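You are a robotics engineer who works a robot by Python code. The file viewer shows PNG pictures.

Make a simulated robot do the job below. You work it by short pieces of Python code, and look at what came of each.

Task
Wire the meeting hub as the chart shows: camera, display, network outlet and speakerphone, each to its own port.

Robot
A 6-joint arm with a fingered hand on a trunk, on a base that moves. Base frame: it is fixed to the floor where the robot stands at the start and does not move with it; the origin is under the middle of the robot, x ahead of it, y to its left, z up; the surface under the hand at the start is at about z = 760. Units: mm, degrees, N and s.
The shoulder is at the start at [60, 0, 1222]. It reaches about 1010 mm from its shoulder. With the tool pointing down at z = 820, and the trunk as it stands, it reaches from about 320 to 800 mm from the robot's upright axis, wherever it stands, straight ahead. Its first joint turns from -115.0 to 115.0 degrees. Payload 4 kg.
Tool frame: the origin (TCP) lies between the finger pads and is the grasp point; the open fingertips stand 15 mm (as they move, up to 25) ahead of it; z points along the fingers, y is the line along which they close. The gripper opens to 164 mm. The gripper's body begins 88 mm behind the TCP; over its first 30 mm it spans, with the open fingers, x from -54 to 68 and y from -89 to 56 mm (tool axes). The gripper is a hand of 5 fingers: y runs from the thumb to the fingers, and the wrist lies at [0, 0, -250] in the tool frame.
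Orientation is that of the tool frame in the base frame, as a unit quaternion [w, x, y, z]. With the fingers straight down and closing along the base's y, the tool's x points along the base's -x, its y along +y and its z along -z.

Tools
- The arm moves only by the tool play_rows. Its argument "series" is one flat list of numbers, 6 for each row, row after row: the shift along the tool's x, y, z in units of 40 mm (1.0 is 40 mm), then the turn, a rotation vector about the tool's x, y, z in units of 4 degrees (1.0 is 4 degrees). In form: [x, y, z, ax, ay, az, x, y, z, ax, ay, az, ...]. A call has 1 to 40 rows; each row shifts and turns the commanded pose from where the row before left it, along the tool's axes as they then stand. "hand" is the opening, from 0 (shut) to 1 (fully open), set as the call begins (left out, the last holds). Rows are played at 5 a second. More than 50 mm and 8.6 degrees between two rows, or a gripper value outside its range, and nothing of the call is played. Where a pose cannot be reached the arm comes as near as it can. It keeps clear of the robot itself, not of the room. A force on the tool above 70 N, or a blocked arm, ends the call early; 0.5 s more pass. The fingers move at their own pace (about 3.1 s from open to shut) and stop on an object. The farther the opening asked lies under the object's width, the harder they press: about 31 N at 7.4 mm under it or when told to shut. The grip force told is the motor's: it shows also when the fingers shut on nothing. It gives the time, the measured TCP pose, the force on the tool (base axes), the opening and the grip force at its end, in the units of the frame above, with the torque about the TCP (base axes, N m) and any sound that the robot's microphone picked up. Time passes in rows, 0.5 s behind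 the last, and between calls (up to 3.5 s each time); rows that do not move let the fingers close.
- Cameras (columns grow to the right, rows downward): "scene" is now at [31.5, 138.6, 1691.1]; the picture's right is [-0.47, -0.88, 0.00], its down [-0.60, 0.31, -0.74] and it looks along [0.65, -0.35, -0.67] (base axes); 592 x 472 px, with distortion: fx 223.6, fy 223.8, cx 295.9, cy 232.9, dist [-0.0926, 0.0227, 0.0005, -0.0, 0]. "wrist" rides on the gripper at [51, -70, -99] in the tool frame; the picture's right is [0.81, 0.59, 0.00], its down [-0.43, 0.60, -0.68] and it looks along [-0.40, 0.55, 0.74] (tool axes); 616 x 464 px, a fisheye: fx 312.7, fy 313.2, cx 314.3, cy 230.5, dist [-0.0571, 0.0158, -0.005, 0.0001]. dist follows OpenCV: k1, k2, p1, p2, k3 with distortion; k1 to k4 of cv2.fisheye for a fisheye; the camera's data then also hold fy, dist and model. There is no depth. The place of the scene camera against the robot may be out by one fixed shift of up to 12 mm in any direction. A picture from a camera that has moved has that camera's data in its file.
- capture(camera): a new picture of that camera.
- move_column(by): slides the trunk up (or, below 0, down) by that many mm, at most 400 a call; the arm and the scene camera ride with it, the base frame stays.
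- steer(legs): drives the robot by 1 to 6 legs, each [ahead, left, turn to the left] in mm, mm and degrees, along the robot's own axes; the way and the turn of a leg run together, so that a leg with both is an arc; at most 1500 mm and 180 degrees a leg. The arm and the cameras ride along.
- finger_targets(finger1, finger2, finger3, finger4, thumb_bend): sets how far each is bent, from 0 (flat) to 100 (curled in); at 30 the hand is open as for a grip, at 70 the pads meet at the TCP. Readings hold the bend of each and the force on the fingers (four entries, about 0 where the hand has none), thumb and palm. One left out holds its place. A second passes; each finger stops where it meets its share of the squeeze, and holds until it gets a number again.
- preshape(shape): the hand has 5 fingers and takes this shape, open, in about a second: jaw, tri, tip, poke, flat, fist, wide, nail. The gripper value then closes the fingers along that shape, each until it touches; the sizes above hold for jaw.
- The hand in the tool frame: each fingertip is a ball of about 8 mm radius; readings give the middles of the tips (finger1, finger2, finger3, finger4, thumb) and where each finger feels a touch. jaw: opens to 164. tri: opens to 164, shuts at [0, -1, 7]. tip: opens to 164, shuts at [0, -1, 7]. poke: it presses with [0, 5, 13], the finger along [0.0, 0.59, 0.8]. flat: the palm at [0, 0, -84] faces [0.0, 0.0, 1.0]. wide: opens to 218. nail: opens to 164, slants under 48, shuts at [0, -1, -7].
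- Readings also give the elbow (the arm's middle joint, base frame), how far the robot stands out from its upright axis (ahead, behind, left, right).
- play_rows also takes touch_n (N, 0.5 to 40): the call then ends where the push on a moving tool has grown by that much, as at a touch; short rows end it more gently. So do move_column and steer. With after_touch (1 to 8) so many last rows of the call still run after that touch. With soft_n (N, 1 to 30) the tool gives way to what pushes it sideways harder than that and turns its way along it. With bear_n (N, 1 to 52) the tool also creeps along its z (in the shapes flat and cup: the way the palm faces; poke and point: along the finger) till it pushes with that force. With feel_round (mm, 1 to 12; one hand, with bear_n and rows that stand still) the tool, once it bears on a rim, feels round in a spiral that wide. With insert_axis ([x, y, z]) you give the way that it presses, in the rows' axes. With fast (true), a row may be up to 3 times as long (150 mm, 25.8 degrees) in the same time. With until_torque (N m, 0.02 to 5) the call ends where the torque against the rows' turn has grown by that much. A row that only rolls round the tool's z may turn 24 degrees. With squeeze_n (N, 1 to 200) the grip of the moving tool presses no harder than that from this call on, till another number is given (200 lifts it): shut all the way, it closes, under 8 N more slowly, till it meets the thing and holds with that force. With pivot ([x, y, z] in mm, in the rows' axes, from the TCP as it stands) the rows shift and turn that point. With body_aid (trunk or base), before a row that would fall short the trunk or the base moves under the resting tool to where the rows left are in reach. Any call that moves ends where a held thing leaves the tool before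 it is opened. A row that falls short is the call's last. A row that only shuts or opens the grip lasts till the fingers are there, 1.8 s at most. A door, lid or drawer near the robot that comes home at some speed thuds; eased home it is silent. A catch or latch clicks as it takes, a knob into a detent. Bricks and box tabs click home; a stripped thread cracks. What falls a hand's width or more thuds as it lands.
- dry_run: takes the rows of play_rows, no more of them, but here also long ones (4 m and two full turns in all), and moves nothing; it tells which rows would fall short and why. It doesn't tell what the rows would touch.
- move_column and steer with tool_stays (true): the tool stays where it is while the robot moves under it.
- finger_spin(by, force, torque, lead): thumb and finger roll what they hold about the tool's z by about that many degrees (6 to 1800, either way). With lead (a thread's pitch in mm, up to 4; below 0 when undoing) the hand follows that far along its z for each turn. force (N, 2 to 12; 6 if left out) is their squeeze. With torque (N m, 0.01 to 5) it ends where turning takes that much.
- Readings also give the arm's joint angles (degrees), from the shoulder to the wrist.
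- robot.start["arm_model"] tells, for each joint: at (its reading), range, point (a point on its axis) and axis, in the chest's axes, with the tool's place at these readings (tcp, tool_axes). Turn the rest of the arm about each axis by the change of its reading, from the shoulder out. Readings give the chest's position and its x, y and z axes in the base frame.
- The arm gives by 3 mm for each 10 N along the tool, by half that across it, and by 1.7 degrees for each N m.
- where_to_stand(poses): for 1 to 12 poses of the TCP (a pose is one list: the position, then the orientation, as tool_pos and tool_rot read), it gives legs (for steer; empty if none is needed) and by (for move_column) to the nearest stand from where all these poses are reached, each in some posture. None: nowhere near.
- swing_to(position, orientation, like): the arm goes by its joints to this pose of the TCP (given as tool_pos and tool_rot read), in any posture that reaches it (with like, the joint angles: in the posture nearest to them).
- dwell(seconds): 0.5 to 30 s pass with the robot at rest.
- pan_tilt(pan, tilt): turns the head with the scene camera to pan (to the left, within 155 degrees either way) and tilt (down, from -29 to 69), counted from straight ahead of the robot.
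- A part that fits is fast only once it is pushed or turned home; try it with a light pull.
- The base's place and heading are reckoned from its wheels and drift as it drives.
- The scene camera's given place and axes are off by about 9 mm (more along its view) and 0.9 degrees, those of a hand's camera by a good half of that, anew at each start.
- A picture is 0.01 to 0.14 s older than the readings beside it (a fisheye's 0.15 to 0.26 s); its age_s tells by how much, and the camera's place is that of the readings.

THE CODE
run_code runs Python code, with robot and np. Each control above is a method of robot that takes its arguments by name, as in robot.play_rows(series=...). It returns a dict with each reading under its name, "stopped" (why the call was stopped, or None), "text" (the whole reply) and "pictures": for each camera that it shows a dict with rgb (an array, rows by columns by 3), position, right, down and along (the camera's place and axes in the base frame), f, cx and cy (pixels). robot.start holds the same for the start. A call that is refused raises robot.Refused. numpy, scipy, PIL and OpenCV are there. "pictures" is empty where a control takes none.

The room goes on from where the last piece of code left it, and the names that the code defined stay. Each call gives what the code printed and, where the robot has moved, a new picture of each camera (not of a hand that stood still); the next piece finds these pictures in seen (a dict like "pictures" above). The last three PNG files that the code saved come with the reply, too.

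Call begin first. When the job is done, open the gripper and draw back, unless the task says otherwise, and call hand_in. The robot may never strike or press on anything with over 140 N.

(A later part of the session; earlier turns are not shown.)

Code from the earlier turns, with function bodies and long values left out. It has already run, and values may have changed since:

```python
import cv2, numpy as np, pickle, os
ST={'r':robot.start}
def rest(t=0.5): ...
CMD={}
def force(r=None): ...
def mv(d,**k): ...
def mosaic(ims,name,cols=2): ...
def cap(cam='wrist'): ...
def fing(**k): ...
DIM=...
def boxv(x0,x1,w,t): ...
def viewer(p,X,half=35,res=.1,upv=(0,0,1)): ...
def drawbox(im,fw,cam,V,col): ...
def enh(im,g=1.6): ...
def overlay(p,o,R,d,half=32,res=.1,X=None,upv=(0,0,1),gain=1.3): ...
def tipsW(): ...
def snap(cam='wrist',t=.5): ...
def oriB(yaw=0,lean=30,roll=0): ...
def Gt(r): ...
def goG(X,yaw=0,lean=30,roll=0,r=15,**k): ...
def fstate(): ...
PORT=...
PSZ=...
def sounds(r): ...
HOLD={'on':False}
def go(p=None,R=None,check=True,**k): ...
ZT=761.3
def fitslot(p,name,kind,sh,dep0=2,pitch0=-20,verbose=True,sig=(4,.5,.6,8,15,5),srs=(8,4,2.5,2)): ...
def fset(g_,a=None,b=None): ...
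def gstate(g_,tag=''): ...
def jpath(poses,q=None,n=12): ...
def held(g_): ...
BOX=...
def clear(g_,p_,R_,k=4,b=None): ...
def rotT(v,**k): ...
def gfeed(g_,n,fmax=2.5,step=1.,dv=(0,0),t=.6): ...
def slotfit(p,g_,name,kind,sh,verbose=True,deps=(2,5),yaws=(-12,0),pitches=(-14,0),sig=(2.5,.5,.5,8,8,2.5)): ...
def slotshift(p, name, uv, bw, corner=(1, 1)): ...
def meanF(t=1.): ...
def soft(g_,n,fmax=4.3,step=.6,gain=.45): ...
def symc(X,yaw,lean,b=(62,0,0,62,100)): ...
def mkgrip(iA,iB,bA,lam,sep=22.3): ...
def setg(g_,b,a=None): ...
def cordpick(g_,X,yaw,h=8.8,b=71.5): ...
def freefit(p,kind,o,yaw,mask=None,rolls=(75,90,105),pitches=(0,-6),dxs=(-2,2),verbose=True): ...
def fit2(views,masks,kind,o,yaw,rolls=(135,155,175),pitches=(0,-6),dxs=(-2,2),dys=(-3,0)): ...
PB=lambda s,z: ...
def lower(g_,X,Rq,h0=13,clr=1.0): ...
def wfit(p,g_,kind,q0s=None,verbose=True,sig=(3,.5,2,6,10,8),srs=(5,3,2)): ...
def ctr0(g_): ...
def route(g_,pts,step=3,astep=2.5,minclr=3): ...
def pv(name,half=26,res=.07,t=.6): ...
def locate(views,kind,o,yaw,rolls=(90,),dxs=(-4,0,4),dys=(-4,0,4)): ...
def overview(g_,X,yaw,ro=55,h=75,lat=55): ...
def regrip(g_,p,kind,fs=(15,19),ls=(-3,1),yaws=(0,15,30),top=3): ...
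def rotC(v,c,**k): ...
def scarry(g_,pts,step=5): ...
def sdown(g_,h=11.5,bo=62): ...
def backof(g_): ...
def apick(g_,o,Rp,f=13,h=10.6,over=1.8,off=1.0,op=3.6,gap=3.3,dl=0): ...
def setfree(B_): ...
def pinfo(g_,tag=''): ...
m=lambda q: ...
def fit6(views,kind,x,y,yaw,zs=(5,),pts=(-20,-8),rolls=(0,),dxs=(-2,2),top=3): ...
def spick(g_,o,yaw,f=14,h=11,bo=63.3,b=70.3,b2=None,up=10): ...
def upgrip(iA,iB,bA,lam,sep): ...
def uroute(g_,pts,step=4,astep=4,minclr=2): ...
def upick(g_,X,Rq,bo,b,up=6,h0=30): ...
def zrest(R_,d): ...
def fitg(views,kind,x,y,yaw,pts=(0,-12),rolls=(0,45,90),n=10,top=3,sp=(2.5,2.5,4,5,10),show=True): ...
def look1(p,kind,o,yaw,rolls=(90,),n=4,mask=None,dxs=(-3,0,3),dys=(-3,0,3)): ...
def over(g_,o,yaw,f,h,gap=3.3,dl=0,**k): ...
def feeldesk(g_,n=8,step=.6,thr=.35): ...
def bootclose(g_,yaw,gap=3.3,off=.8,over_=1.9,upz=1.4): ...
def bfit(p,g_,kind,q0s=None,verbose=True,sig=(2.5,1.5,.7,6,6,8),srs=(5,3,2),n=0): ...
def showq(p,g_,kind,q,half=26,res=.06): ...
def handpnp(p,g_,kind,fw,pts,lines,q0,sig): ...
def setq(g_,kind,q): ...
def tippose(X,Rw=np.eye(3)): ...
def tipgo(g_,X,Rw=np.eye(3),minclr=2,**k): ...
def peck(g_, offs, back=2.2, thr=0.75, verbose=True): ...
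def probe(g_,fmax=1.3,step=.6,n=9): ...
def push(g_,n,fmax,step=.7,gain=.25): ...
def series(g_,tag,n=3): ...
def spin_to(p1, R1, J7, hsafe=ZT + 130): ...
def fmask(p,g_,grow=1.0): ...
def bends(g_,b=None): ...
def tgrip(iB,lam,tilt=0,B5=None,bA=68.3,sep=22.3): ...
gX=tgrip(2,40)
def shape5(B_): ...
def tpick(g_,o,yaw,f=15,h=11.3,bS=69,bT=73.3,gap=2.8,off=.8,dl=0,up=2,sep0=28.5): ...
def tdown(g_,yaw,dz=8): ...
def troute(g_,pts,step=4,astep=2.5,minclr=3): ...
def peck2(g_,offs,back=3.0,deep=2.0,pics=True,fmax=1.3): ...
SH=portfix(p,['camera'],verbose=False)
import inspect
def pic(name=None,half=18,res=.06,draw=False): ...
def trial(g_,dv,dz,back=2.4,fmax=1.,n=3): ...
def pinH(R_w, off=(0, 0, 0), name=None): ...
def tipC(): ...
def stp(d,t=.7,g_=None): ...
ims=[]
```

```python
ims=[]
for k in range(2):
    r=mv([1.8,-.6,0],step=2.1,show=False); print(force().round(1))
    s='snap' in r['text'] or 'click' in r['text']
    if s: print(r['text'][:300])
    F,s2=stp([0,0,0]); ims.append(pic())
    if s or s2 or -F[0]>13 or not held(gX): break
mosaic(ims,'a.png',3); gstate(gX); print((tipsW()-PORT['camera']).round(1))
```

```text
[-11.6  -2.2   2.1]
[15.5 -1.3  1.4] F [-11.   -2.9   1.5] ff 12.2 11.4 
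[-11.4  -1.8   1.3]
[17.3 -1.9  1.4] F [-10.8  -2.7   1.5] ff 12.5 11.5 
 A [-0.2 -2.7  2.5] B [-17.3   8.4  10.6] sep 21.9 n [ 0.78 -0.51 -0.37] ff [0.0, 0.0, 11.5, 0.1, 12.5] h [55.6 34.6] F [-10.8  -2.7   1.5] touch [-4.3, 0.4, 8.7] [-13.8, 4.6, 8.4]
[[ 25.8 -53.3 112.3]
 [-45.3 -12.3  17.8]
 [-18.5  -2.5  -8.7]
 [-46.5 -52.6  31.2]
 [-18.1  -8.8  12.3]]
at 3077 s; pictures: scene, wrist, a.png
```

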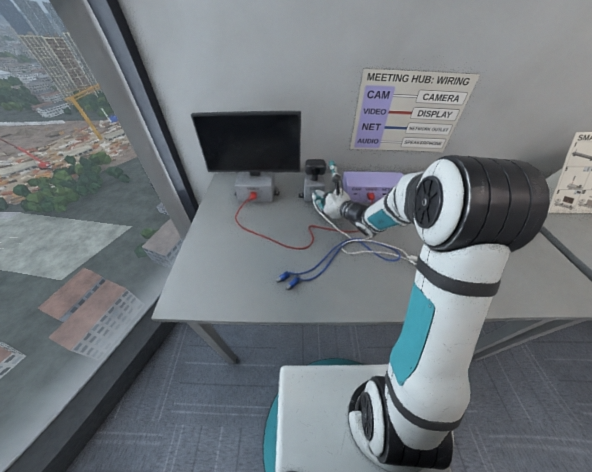

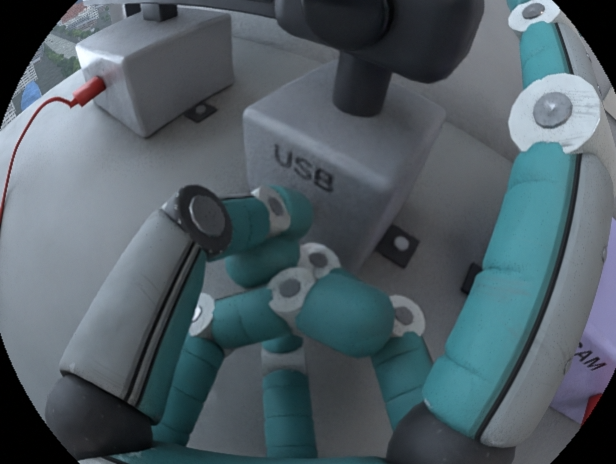

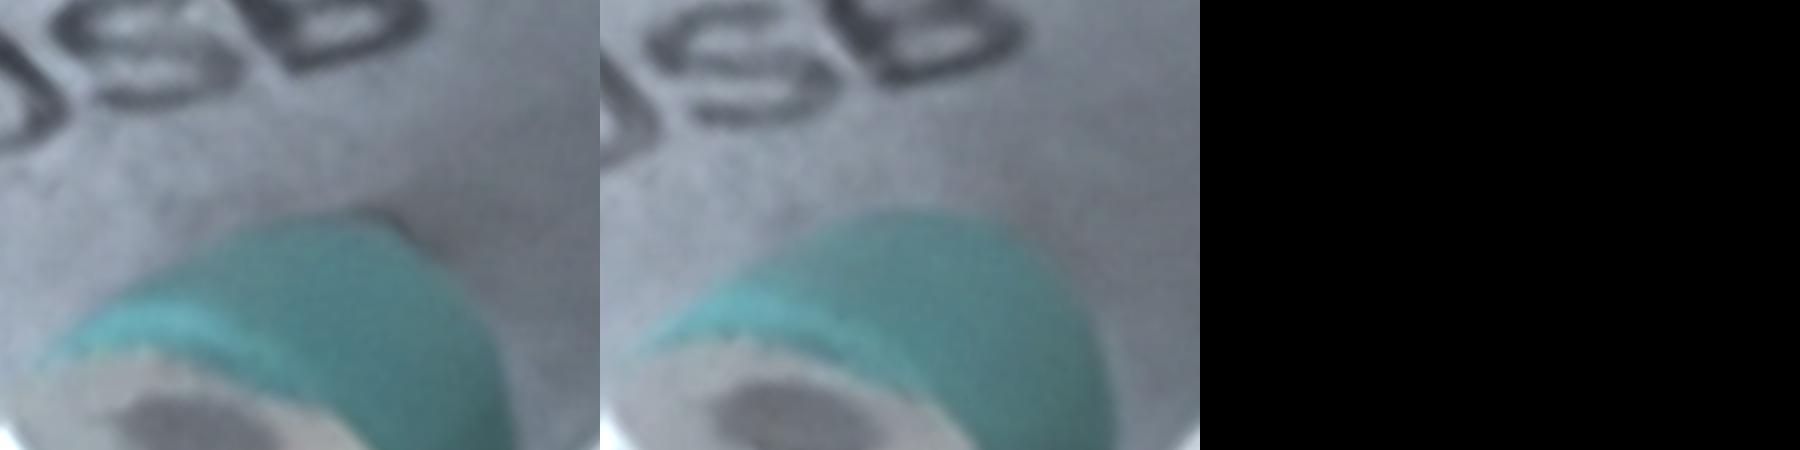

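```python
ims=[]
stp([0,-.8,.9])
for k in range(1):
    r=mv([2.,-.3,.2],step=2.1,show=False); print(force().round(1))
    s='snap' in r['text'] or 'click' in r['text']
    if s: print(r['text'][:300])
    F,s2=stp([0,0,0]); ims.append(pic())
gstate(gX); print((tipsW()-PORT['camera']).round(1))
```

```text
[17.3 -2.7  2.3] F [-11.1  -1.8   0.8] ff 11.0 11.4 
[-11.3  -2.2  -1.1]
[19.3 -3.   2.5] F [-11.3  -1.9  -1.1] ff 9.8 11.8 
 A [-0.2 -2.7  2.5] B [-18.1   7.1   9.5] sep 21.6 n [ 0.83 -0.45 -0.32] ff [0.0, 0.0, 11.8, 0.0, 9.8] h [57.7 37.4] F [-11.3  -1.9  -1.1] touch [-4.7, 0.0, 8.4] [-15.9, 3.5, 8.6]
[[ 28.3 -53.9 114.4]
 [-43.  -13.3  20. ]
 [-17.9  -3.   -5.9]
 [-44.2 -53.5  33.5]
 [-15.8  -9.8  14.4]]
at 3080 s; pictures: scene, wrist
```

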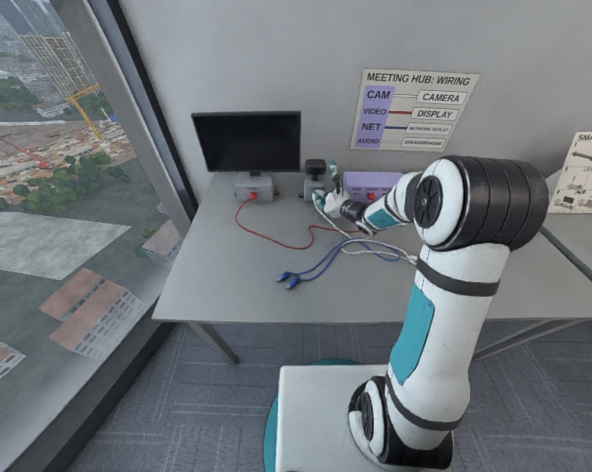

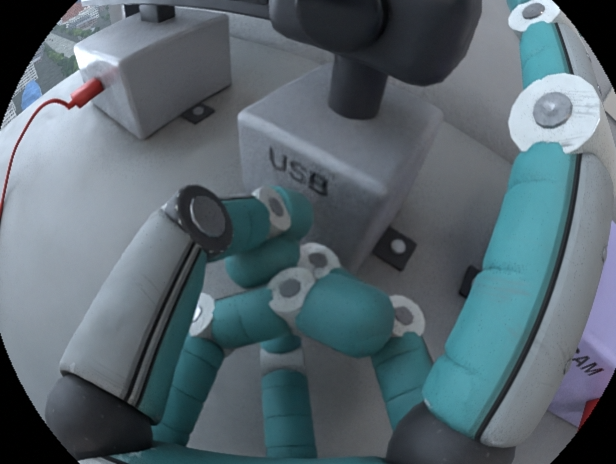

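```python
for k in range(8):
    F,s=stp([-1,0.25,-.15],t=.5)
    if F[0]>-1.5: break
r=fset(gX,62.5,66); rest(.5); gstate(gX,'open'); HOLD['on']=False
ims=[pic()]
print(clear(gX,CMD['p']+[-4,-14,0],CMD['R'],k=3))
mv([-4,-14,0],step=2,touch_n=3,show=False); rest(.5); gstate(gX,'aside'); ims.append(pv('camera',26,.087)[1])
mosaic(ims,'a.png',3)
```

```text
[18.3 -2.7  2.4] F [-8.9 -1.5 -0. ] ff 10.5 11.6 
[17.3 -2.5  2.2] F [-6.8 -2.8 -0.5] ff 11.2 11.8 
[16.3 -2.2  2.1] F [-4.1 -2.3  1.3] ff 12.4 11.3 
[15.3 -2.   1.9] F [-1.8 -2.5  1.6] ff 12.8 11.3 
[14.3 -1.7  1.8] F [-1.6 -2.6  1.5] ff 12.7 11.3 
[13.3 -1.5  1.6] F [ 0.4 -2.6  1.6] ff 13.0 11.1 
open A [  0.6 -22.5   6. ] B [-8.9 11.6  6.1] sep 35.4 n [ 0.27 -0.96 -0.  ] ff [0.0, 0.2, 3.1, 0.0, 0.1] h [66.8 35.9] F [ 0.4 -2.  -3.3] touch None [-5.8, 7.9, 7.1]
[(6.7, 'desk', 'f3.1'), (12.1, 'cambase', 'f3.tip'), (19.8, 'camhead', 'f1.tip')]
aside A [  0.6 -22.5   6. ] B [-10.   13.4   7.3] sep 37.5 n [ 0.28 -0.96 -0.03] ff [0.0, 0.0, 0.0, 0.0, 0.0] h [69.2 36. ] F [ 0.  -0.3 -0. ] touch None None
at 3091 s; pictures: scene, wrist, a.png
```

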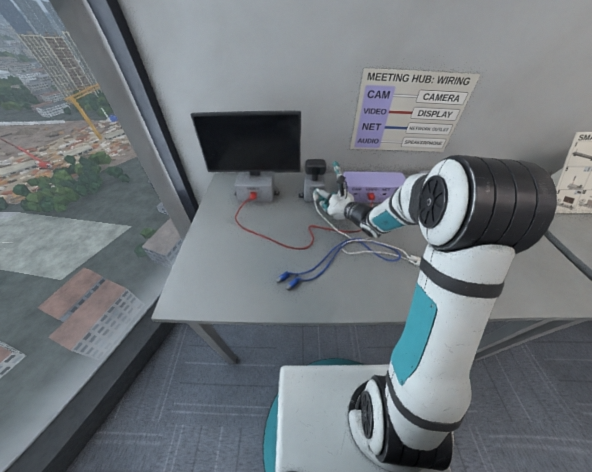

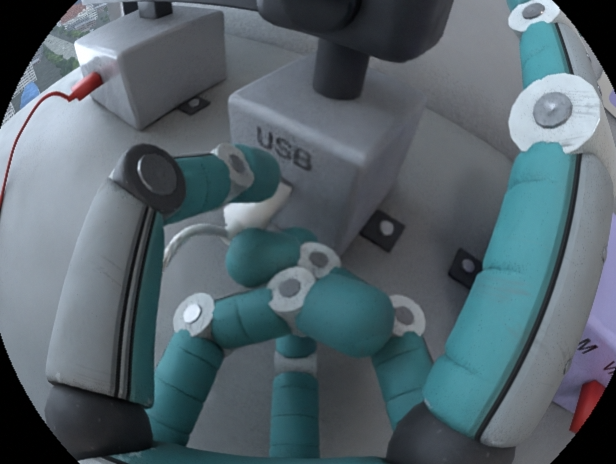

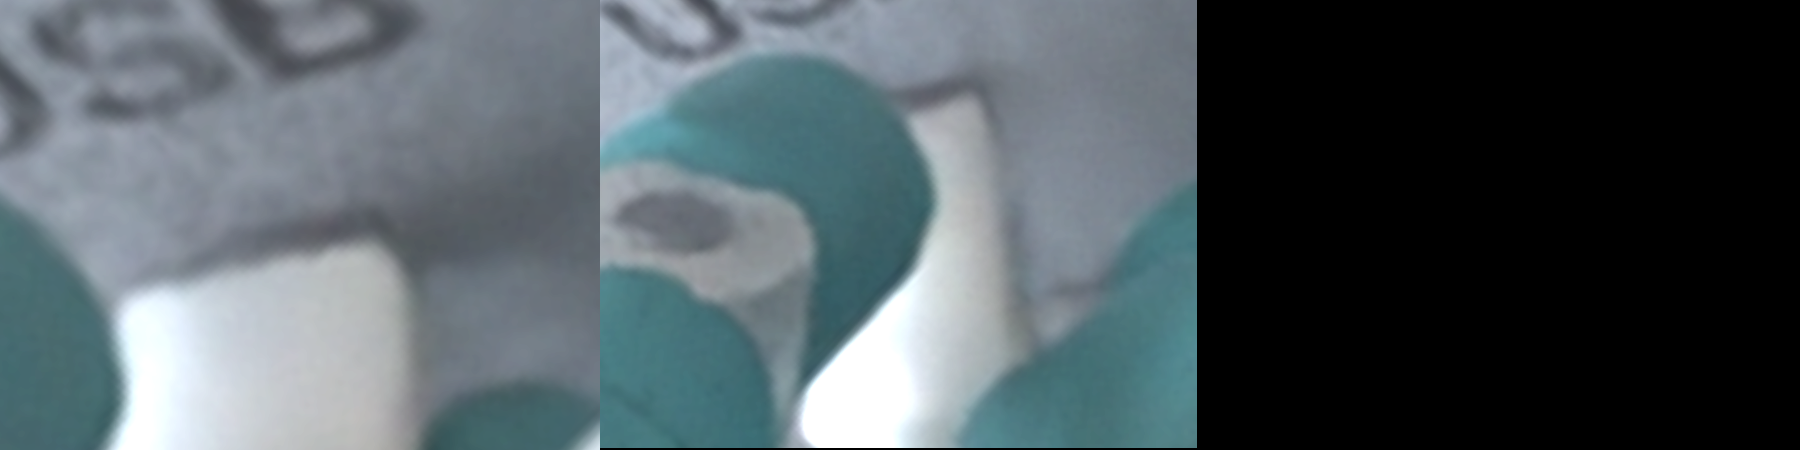

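```python
print(clear(gX,CMD['p']+[-12,-12,6],CMD['R'],k=3))
mv([-8,-12,4],step=3,touch_n=3,show=False); mv([-25,-5,25],step=4,touch_n=3,show=False); mv([-30,0,30],step=6,touch_n=3,show=False); rest(.5); gstate(gX)
import linecache,re
keys=sorted([k for k in linecache.cache if re.fullmatch(r'code\d+',k)],key=lambda k:int(k[4:])); print(keys[0],keys[-1],len(keys))
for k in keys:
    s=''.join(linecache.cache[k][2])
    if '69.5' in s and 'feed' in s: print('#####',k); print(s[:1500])
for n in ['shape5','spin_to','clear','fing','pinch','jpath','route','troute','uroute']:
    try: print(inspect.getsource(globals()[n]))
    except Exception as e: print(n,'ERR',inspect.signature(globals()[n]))
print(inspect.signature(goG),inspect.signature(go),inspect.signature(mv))
```

```text
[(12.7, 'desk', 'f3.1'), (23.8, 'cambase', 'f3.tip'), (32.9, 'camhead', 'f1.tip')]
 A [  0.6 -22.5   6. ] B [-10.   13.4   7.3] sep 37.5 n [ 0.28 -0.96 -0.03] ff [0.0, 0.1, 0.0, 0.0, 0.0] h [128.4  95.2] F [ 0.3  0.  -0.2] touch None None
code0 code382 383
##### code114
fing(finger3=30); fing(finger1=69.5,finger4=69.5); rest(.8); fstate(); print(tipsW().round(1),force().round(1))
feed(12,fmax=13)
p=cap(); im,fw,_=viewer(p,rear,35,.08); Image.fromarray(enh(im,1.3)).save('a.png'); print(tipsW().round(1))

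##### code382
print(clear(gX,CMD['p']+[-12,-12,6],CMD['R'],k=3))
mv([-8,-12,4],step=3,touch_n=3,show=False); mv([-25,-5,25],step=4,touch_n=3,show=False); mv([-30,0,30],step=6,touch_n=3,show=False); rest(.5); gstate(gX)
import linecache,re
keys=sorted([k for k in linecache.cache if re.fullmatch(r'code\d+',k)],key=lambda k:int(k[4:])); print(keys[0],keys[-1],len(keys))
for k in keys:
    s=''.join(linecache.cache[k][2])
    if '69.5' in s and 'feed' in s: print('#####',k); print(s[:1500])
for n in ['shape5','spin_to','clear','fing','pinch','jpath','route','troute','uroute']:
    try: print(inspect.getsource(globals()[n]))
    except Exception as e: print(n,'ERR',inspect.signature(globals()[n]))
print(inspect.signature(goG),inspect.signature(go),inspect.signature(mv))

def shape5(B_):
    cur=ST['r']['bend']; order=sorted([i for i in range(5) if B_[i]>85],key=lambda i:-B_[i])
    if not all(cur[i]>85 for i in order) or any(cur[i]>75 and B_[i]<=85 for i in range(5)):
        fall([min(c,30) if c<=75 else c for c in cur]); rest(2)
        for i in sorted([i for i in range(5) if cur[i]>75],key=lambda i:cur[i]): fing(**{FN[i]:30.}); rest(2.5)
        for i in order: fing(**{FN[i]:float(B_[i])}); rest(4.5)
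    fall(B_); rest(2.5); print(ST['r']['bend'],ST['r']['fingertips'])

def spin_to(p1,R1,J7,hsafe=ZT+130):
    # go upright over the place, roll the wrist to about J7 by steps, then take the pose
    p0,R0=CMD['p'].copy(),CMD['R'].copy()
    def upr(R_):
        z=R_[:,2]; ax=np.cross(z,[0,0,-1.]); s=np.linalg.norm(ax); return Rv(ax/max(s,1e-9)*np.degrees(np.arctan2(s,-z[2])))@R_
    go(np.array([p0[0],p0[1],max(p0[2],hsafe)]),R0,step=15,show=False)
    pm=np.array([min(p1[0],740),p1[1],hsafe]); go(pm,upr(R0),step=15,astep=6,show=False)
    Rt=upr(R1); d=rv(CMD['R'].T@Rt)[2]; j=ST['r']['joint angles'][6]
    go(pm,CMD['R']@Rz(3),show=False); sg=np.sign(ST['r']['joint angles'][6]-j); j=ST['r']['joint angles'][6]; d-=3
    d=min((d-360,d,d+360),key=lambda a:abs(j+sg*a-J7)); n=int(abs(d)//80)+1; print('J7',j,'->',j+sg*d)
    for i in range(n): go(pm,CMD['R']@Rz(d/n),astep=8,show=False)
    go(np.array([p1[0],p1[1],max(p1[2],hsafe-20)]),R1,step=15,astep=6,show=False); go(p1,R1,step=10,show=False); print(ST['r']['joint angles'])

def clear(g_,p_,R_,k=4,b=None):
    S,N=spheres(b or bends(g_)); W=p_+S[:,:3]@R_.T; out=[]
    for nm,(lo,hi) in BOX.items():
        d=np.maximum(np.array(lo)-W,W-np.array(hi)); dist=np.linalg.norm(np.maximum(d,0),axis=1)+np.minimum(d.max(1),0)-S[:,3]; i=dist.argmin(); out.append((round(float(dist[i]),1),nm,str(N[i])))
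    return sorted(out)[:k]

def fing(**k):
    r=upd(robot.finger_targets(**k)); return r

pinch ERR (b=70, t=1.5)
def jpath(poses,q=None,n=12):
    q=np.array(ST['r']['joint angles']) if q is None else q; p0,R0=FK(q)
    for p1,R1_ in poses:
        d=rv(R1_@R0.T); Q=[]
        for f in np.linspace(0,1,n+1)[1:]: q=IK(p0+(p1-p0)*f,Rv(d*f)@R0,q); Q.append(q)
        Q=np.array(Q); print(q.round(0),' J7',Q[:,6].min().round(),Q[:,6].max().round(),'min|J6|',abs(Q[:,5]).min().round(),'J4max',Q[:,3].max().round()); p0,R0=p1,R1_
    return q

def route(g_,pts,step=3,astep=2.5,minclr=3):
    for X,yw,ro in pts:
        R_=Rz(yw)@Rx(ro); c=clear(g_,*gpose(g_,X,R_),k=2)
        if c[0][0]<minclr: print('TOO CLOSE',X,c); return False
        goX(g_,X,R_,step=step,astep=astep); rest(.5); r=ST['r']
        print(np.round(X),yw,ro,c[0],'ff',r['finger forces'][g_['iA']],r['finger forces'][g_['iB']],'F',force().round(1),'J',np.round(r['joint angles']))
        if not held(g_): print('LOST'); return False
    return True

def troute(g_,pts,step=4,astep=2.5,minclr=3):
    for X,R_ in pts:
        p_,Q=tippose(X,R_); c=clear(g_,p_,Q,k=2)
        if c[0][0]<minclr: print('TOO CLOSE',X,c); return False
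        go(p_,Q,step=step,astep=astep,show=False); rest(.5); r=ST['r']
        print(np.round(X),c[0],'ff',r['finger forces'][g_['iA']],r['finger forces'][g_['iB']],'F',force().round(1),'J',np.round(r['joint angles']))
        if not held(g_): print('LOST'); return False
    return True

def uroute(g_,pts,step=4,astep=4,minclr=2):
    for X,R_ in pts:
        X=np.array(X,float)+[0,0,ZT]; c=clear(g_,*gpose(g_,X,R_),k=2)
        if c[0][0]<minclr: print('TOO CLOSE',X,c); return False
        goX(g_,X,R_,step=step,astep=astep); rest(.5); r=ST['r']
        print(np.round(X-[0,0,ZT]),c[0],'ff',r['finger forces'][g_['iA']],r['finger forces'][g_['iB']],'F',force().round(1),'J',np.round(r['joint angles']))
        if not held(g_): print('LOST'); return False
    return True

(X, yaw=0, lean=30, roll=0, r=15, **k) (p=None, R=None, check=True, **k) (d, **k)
at 3097 s; pictures: scene, wrist
```

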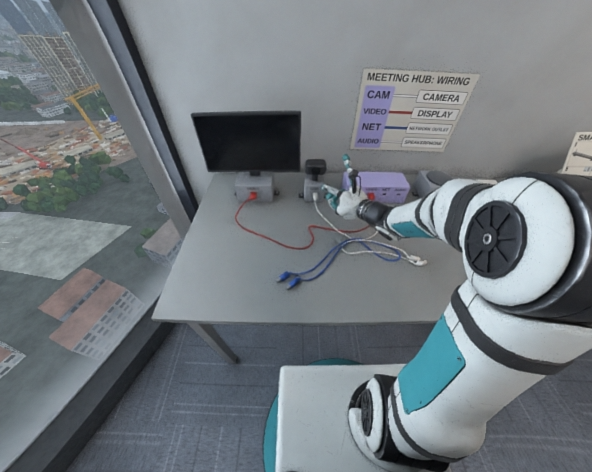

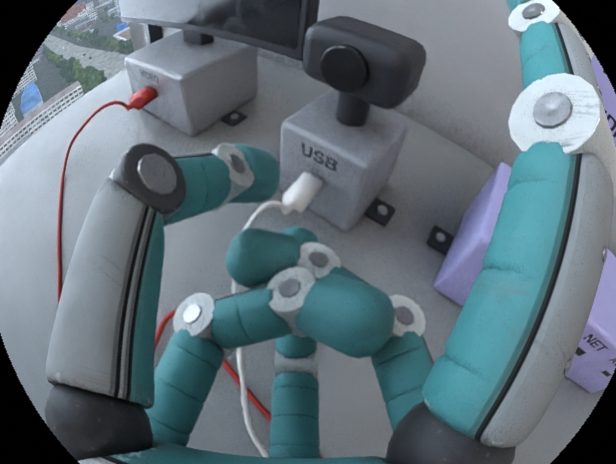

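```python
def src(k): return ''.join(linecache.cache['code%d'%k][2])
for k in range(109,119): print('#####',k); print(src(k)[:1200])
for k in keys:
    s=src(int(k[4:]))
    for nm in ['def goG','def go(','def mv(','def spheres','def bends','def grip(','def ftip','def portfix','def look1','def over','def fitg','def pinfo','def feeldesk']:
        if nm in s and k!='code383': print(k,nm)
print(DIM,PSZ,BOX)
```

```text
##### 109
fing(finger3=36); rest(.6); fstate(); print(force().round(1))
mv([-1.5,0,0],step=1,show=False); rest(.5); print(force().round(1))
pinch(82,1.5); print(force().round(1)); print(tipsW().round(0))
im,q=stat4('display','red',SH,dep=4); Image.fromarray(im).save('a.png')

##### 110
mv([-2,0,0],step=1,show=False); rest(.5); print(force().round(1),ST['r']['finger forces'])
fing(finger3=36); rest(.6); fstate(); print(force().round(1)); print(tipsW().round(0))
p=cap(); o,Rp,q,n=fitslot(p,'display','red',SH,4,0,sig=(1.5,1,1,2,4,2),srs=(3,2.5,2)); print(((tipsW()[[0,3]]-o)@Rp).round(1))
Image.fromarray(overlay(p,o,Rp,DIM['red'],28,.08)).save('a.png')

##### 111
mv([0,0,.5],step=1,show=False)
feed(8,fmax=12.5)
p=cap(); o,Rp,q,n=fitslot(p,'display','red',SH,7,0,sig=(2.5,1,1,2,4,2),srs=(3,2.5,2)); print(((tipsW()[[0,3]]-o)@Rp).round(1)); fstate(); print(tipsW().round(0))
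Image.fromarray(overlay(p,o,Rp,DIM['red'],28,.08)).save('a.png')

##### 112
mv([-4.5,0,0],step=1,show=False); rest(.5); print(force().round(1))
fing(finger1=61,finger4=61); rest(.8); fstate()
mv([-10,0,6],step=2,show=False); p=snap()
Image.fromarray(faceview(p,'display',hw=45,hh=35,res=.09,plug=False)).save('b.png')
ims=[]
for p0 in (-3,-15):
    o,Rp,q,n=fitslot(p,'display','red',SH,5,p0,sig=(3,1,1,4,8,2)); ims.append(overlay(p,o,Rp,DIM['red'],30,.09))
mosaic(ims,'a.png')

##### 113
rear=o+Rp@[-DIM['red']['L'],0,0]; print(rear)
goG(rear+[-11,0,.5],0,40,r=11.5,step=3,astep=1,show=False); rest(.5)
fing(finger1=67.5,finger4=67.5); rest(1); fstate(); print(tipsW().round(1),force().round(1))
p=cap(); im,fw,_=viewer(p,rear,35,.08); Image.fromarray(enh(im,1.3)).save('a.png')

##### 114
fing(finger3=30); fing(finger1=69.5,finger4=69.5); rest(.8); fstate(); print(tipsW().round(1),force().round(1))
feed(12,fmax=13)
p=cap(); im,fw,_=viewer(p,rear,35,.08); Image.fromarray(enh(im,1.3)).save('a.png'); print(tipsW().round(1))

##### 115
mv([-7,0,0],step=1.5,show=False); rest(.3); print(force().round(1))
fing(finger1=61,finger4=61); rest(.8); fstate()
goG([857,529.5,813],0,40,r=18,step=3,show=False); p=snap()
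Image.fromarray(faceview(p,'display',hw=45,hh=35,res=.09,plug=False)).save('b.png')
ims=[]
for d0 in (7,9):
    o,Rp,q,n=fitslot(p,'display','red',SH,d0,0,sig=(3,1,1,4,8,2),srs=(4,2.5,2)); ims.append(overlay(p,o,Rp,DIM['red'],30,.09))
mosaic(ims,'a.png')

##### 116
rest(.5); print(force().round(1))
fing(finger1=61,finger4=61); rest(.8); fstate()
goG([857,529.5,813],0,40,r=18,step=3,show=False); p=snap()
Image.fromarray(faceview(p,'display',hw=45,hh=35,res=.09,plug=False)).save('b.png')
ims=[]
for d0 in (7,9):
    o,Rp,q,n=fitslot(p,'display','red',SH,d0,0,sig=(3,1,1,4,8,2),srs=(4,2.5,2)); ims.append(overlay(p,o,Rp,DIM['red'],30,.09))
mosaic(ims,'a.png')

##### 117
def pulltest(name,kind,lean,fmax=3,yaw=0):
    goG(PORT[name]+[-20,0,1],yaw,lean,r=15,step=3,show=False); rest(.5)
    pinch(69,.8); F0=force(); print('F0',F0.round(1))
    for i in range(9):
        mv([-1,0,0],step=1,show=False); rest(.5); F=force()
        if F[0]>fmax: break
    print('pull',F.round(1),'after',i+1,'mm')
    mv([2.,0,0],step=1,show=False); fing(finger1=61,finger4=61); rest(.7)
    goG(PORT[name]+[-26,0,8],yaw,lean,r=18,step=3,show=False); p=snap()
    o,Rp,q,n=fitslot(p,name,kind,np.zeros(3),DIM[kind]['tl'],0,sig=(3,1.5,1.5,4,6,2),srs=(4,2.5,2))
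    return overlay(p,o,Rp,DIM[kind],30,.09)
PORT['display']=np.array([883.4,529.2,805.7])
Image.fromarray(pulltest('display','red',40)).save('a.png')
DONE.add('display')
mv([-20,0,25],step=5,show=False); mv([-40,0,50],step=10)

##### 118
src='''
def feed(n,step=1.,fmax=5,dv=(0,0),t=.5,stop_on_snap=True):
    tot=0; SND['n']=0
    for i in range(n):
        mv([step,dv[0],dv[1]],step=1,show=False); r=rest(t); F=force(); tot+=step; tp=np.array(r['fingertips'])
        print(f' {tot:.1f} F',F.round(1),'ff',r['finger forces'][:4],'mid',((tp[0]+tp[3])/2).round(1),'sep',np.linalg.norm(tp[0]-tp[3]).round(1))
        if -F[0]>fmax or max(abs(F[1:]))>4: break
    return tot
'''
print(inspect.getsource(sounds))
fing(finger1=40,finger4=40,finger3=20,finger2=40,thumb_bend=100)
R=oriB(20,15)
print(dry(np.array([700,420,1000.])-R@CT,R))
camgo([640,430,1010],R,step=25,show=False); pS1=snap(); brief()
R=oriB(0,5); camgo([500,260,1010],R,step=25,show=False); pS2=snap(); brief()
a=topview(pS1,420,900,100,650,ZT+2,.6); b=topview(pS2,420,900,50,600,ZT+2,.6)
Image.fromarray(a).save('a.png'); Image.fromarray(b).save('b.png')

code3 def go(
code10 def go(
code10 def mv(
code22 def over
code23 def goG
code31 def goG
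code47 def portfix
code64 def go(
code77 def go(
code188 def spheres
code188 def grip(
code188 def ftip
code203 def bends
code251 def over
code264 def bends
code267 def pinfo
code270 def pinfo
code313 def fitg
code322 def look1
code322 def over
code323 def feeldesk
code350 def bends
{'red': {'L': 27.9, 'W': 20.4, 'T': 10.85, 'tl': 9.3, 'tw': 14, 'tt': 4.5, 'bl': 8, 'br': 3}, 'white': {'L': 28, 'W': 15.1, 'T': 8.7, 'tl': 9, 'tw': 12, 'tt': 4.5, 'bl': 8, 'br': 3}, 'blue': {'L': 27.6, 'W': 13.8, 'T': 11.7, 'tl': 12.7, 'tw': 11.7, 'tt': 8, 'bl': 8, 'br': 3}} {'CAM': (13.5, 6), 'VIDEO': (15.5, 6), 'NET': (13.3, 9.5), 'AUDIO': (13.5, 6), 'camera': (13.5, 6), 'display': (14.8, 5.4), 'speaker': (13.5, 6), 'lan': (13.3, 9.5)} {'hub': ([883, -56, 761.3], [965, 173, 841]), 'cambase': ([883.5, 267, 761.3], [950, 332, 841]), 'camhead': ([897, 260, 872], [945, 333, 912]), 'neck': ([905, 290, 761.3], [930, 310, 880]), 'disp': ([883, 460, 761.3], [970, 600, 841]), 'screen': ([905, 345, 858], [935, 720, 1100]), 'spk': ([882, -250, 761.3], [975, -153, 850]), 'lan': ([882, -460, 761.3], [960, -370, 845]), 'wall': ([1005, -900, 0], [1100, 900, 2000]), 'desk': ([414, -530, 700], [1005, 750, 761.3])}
at 3097 s; pictures: none, as the robot has not moved
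```

```python
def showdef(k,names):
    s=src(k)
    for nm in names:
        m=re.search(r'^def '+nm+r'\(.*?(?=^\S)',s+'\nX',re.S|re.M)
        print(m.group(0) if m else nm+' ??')
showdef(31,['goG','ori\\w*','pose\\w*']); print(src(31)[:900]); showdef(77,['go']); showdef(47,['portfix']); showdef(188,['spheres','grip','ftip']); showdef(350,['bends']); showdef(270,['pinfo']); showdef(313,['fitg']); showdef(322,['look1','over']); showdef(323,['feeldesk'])
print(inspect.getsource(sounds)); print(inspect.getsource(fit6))
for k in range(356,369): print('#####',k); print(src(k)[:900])
```

```text
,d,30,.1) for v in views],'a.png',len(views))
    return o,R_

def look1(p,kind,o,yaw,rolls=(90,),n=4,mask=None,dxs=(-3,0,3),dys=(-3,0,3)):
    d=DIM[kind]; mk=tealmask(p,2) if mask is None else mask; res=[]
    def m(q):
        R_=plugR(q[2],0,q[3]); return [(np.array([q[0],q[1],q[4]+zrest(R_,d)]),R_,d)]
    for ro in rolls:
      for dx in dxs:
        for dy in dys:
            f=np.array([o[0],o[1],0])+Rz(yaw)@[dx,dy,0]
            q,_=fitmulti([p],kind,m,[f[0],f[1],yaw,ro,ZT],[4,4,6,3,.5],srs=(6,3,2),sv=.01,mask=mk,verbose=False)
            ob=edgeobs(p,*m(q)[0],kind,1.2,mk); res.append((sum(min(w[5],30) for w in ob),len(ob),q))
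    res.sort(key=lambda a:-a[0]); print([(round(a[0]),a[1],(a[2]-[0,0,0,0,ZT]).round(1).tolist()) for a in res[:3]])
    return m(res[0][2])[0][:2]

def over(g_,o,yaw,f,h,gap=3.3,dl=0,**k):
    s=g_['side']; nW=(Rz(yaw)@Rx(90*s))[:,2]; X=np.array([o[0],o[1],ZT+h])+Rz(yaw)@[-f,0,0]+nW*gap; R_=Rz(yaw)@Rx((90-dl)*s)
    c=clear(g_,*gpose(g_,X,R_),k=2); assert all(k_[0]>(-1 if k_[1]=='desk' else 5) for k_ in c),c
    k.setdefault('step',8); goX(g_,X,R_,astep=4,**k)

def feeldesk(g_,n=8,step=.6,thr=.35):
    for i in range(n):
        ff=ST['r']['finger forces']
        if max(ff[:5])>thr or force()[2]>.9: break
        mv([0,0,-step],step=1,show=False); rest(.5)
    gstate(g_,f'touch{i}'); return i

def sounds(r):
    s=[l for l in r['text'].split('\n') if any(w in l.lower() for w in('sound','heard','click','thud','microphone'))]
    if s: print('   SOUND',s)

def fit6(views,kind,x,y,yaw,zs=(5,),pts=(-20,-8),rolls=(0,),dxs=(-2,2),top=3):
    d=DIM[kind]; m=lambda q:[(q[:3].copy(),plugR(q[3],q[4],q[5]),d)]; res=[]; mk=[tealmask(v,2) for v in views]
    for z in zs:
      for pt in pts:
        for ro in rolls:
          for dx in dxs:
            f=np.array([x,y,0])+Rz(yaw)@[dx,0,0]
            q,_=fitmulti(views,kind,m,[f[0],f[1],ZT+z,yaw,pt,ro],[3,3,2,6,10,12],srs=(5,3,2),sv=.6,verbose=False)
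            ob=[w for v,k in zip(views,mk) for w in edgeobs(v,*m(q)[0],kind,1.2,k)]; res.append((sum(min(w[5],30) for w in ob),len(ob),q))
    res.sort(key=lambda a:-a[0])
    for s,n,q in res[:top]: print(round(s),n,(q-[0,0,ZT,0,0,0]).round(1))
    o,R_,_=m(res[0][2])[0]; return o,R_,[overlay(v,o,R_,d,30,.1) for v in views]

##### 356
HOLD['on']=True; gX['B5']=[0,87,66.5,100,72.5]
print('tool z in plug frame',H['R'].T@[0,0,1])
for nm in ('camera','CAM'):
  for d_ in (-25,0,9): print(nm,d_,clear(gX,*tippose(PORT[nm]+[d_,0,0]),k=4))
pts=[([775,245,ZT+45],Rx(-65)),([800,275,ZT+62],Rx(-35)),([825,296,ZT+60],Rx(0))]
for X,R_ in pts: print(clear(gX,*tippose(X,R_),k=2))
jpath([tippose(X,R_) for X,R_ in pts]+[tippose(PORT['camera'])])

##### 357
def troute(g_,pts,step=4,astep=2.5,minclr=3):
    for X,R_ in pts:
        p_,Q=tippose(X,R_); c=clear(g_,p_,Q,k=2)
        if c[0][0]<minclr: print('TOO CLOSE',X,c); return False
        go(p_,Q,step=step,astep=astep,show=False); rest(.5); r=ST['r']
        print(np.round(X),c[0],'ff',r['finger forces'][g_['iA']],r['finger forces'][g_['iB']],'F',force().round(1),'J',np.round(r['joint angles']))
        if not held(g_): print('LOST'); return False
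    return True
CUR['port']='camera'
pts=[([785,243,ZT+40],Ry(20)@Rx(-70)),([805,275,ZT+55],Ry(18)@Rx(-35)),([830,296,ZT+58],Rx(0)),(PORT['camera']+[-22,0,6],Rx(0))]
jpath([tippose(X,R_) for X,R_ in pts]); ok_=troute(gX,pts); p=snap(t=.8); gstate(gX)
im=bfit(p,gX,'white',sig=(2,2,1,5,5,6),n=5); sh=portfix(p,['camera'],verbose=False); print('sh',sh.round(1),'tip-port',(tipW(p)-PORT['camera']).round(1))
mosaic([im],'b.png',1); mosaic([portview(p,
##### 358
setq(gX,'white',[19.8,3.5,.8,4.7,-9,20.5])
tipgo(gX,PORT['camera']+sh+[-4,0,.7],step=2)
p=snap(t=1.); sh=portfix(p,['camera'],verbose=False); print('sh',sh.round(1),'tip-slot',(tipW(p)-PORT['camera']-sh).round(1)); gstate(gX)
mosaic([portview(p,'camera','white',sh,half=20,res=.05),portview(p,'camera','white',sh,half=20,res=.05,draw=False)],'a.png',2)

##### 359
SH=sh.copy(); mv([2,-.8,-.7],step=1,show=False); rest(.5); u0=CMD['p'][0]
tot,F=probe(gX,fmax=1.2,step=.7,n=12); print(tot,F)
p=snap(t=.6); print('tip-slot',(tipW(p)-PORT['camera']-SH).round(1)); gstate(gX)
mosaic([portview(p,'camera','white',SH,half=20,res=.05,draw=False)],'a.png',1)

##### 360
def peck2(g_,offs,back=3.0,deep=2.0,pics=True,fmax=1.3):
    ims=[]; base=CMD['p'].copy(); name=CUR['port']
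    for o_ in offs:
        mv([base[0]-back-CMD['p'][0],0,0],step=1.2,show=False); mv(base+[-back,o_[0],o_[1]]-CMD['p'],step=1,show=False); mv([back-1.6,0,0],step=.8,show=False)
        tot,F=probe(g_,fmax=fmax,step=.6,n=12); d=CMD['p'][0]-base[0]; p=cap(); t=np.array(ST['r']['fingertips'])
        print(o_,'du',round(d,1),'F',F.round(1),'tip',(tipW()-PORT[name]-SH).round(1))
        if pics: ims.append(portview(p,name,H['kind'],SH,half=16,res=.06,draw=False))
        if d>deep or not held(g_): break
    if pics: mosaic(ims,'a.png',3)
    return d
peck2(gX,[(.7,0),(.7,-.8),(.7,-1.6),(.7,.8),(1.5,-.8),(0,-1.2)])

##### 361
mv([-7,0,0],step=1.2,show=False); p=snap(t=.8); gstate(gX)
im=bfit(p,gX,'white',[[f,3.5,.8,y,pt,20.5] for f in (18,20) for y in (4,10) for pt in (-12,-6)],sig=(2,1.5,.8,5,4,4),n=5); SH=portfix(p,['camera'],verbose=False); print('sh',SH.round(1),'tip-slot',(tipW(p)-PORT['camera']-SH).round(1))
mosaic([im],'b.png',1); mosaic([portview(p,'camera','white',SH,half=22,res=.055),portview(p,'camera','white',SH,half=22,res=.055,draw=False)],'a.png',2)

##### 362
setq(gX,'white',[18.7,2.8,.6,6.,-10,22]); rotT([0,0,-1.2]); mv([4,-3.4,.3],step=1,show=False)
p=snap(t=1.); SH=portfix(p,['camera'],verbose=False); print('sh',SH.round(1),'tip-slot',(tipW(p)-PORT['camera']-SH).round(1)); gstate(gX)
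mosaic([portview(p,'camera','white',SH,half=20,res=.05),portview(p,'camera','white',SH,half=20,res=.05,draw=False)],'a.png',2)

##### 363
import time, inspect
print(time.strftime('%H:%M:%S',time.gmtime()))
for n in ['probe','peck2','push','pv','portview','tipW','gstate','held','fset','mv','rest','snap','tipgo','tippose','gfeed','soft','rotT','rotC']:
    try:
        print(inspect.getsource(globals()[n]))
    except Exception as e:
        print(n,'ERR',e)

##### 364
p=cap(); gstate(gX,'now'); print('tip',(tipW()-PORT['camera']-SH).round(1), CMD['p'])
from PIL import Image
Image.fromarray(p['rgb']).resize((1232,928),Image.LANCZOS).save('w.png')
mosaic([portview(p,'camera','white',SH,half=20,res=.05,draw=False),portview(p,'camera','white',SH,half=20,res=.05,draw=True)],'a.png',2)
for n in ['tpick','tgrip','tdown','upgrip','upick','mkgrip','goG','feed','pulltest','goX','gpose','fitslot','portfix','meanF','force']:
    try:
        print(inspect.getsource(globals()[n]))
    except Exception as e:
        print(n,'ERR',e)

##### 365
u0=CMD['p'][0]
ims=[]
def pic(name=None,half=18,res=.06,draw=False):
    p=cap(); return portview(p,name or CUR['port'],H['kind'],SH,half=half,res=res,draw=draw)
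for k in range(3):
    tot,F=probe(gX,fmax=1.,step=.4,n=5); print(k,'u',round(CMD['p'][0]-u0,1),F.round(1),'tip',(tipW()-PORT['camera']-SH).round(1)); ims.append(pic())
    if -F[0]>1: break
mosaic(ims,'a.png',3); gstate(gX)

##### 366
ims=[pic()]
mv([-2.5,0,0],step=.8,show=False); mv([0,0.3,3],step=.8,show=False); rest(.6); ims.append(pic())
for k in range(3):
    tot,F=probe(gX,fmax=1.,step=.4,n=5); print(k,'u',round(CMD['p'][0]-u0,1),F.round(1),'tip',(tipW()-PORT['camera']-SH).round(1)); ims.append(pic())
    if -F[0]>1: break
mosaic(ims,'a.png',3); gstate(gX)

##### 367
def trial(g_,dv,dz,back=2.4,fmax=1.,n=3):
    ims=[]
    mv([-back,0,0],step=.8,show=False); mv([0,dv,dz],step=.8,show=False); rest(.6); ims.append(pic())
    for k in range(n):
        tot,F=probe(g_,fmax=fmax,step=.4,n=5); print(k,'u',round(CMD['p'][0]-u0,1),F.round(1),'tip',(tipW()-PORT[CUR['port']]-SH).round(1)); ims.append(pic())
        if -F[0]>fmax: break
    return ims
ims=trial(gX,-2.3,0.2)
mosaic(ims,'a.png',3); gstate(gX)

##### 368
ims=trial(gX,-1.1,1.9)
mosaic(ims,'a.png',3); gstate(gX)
at 3097 s; pictures: none, as the robot has not moved
```

```python
print(oriB(0,40).round(2)); print(ST['r']['bend'],ST['r']['joint angles'])
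def Gpose(X,yaw=0,lean=40,roll=0,r=11.5):
    R=oriB(yaw,lean,roll); return np.array(X,float)-R@Gt(r),R
for B_ in ([69.5,30,30,69.5,100],[69.5,30,30,69.5,30],[69.5,0,0,69.5,100]):
  for lean in (30,40,50):
    print(B_,lean,clear(None,*Gpose(PORT['camera']+[-35,0,0],0,lean),k=3,b=B_))
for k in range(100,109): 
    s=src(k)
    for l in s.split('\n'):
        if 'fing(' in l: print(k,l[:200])
jpath([Gpose([780,300,ZT+130],0,20),Gpose(PORT['camera']+[-50,0,20]),Gpose(PORT['camera']+[-35,0,0])])
```

```text
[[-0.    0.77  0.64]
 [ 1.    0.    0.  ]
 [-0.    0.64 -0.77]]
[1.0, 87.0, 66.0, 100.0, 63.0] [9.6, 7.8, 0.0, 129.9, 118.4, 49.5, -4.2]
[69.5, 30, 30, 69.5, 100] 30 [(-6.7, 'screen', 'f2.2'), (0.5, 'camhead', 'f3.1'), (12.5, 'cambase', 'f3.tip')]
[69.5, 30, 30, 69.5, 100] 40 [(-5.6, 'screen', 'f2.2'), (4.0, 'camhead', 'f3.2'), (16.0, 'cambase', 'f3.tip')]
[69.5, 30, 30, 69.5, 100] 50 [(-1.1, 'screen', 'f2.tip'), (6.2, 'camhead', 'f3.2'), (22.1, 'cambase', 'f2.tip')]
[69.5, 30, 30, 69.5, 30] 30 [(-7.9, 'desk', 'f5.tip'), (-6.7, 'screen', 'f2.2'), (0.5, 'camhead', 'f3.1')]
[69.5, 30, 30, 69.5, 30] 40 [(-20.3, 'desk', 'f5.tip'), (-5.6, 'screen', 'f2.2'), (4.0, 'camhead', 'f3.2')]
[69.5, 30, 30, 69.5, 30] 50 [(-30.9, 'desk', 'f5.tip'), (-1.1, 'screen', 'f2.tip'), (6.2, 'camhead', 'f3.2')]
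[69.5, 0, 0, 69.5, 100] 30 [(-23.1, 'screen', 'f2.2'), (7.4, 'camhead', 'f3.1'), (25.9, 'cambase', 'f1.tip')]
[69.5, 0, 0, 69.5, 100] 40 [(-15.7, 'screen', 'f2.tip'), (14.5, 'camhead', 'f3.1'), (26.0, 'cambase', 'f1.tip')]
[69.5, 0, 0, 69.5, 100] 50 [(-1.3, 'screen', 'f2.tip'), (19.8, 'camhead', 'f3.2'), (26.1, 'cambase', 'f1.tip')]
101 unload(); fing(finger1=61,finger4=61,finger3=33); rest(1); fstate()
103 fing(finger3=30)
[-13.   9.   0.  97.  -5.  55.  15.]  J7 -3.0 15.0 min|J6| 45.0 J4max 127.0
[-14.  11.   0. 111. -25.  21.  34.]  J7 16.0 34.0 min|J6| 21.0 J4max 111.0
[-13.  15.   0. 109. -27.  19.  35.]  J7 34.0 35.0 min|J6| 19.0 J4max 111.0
at 3097 s; pictures: none, as the robot has not moved
```

```python
BS=[69.5,89,0,69.5,100]
for lean in (30,40,45): print(lean,clear(None,*Gpose(PORT['camera']+[-33,0,0],0,lean),k=4,b=BS))
p1,R1=Gpose([740,290,ZT+150],0,20); print(clear(None,p1,R1,b=[30]*5))
go(CMD['p']+[-40,0,30],CMD['R'],step=10,show=False); go(p1,R1,step=12,astep=6,show=False)
shape5([60,89,0,60,100])
p1,R1=Gpose(PORT['camera']+[-50,0,32],0,35); c=clear(None,p1,R1,b=[60,89,0,60,100]); print(c); assert c[0][0]>5
go(p1,R1,step=8,show=False); p=snap(t=.8)
SH0=SH.copy()
o,Rp,q,n=fitslot(p,'camera','white',np.zeros(3),6,-5,sig=(2.5,1.5,1.5,4,6,3)); mosaic([overlay(p,o,Rp,DIM['white'],32,.08)],'a.png',1)
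```

```text
30 [(6.8, 'camhead', 'f3.1'), (23.9, 'cambase', 'f1.tip'), (35.6, 'desk', 'f1.tip'), (39.7, 'neck', 'f2.1')]
40 [(13.5, 'camhead', 'f3.1'), (24.0, 'cambase', 'f1.tip'), (35.7, 'desk', 'f1.tip'), (45.5, 'neck', 'f1.tip')]
45 [(16.8, 'camhead', 'f3.2'), (24.0, 'cambase', 'f1.tip'), (35.8, 'desk', 'f1.tip'), (45.5, 'neck', 'f1.tip')]
[(81.5, 'camhead', 'f2.tip'), (85.3, 'screen', 'f2.tip'), (106.3, 'neck', 'f2.tip'), (112.4, 'desk', 'f5.tip')]
[60.0, 87.0, 8.0, 60.0, 100.0] [[27.6, -8.8, 5.8], [-8.0, -11.5, -21.1], [-69.0, 94.8, -10.3], [-28.2, -9.4, 7.0], [-0.6, 28.6, -42.1]]
[(18.1, 'camhead', 'f3.2'), (45.9, 'cambase', 'f1.tip'), (57.4, 'neck', 'f3.tip'), (64.2, 'desk', 'f1.tip')]
depth,v,z [ 6.5 -5.5  0.3] ypr [-11.2   2.2   0.5] n 18
at 3133 s; pictures: scene, wrist, a.png
```

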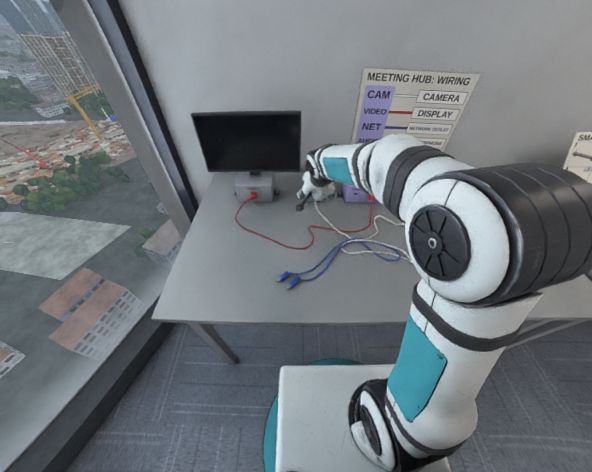

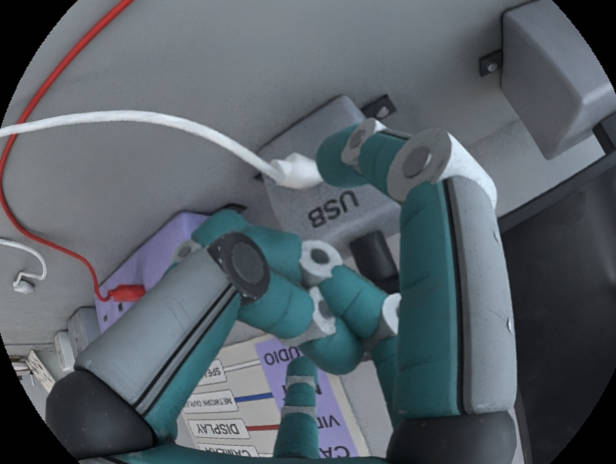

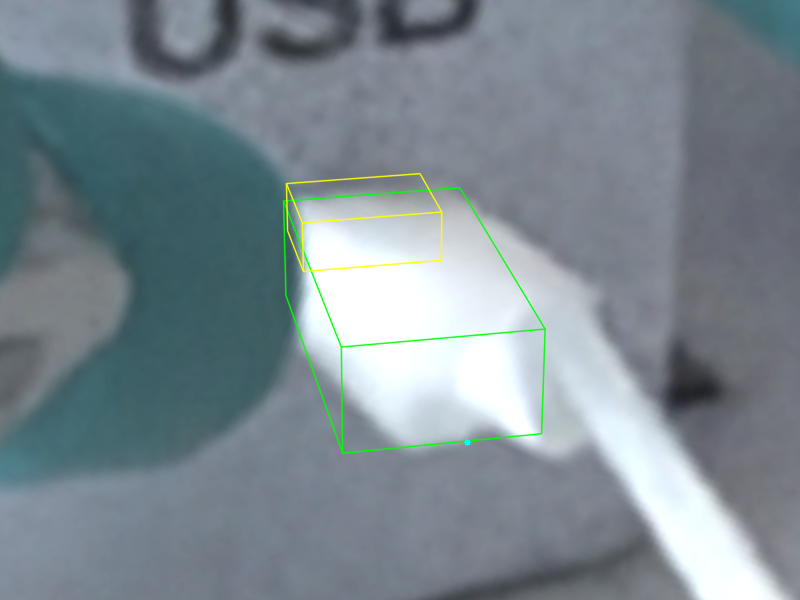

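```python
rear=PORT['camera']+[-31.5,-1.,-.5]
go(*Gpose(rear+[-12,0,14],0,35),step=4,touch_n=3,show=False); p1=snap(t=.6)
go(*Gpose(rear+[-12,0,.5],0,35),step=3,touch_n=3,show=False); rest(.5); p2=snap(t=.5)
fing(finger1=66,finger4=66); rest(.8); fstate(); print((tipsW()-PORT['camera']).round(1),force().round(1)); p3=cap()
def rv_(p,X,half=30,res=.1):
    im,fw,_=viewer(p,X,half,res); im=enh(im,1.0).copy(); return im,fw
ims=[]
for p in (p1,p2,p3):
    im,fw=rv_(p,rear); d=DIM['white']; drawbox(im,fw,p['position'],rear+boxv(0,28,d['W'],d['T']),(0,255,0)); ims.append(im)
mosaic(ims,'a.png',3)
```

```text
tips [14.3 -5.2  7.2] [-15.   -5.2   7.7] sep 29.3 bend [66.0, 87.0, 8.0, 66.0, 100.0] ff [0.0, 0.0, 0.0, 0.0, 0.0, 0.1] touch None
[[-44.7  13.8   0.6]
 [-67.3  -9.1  21.1]
 [ 27.5 -69.3  72.1]
 [-44.3 -15.5   0.1]
 [-44.6  -0.3  60.3]] [ 0.2 -0.3  0.2]
at 3139 s; pictures: scene, wrist, a.png
```

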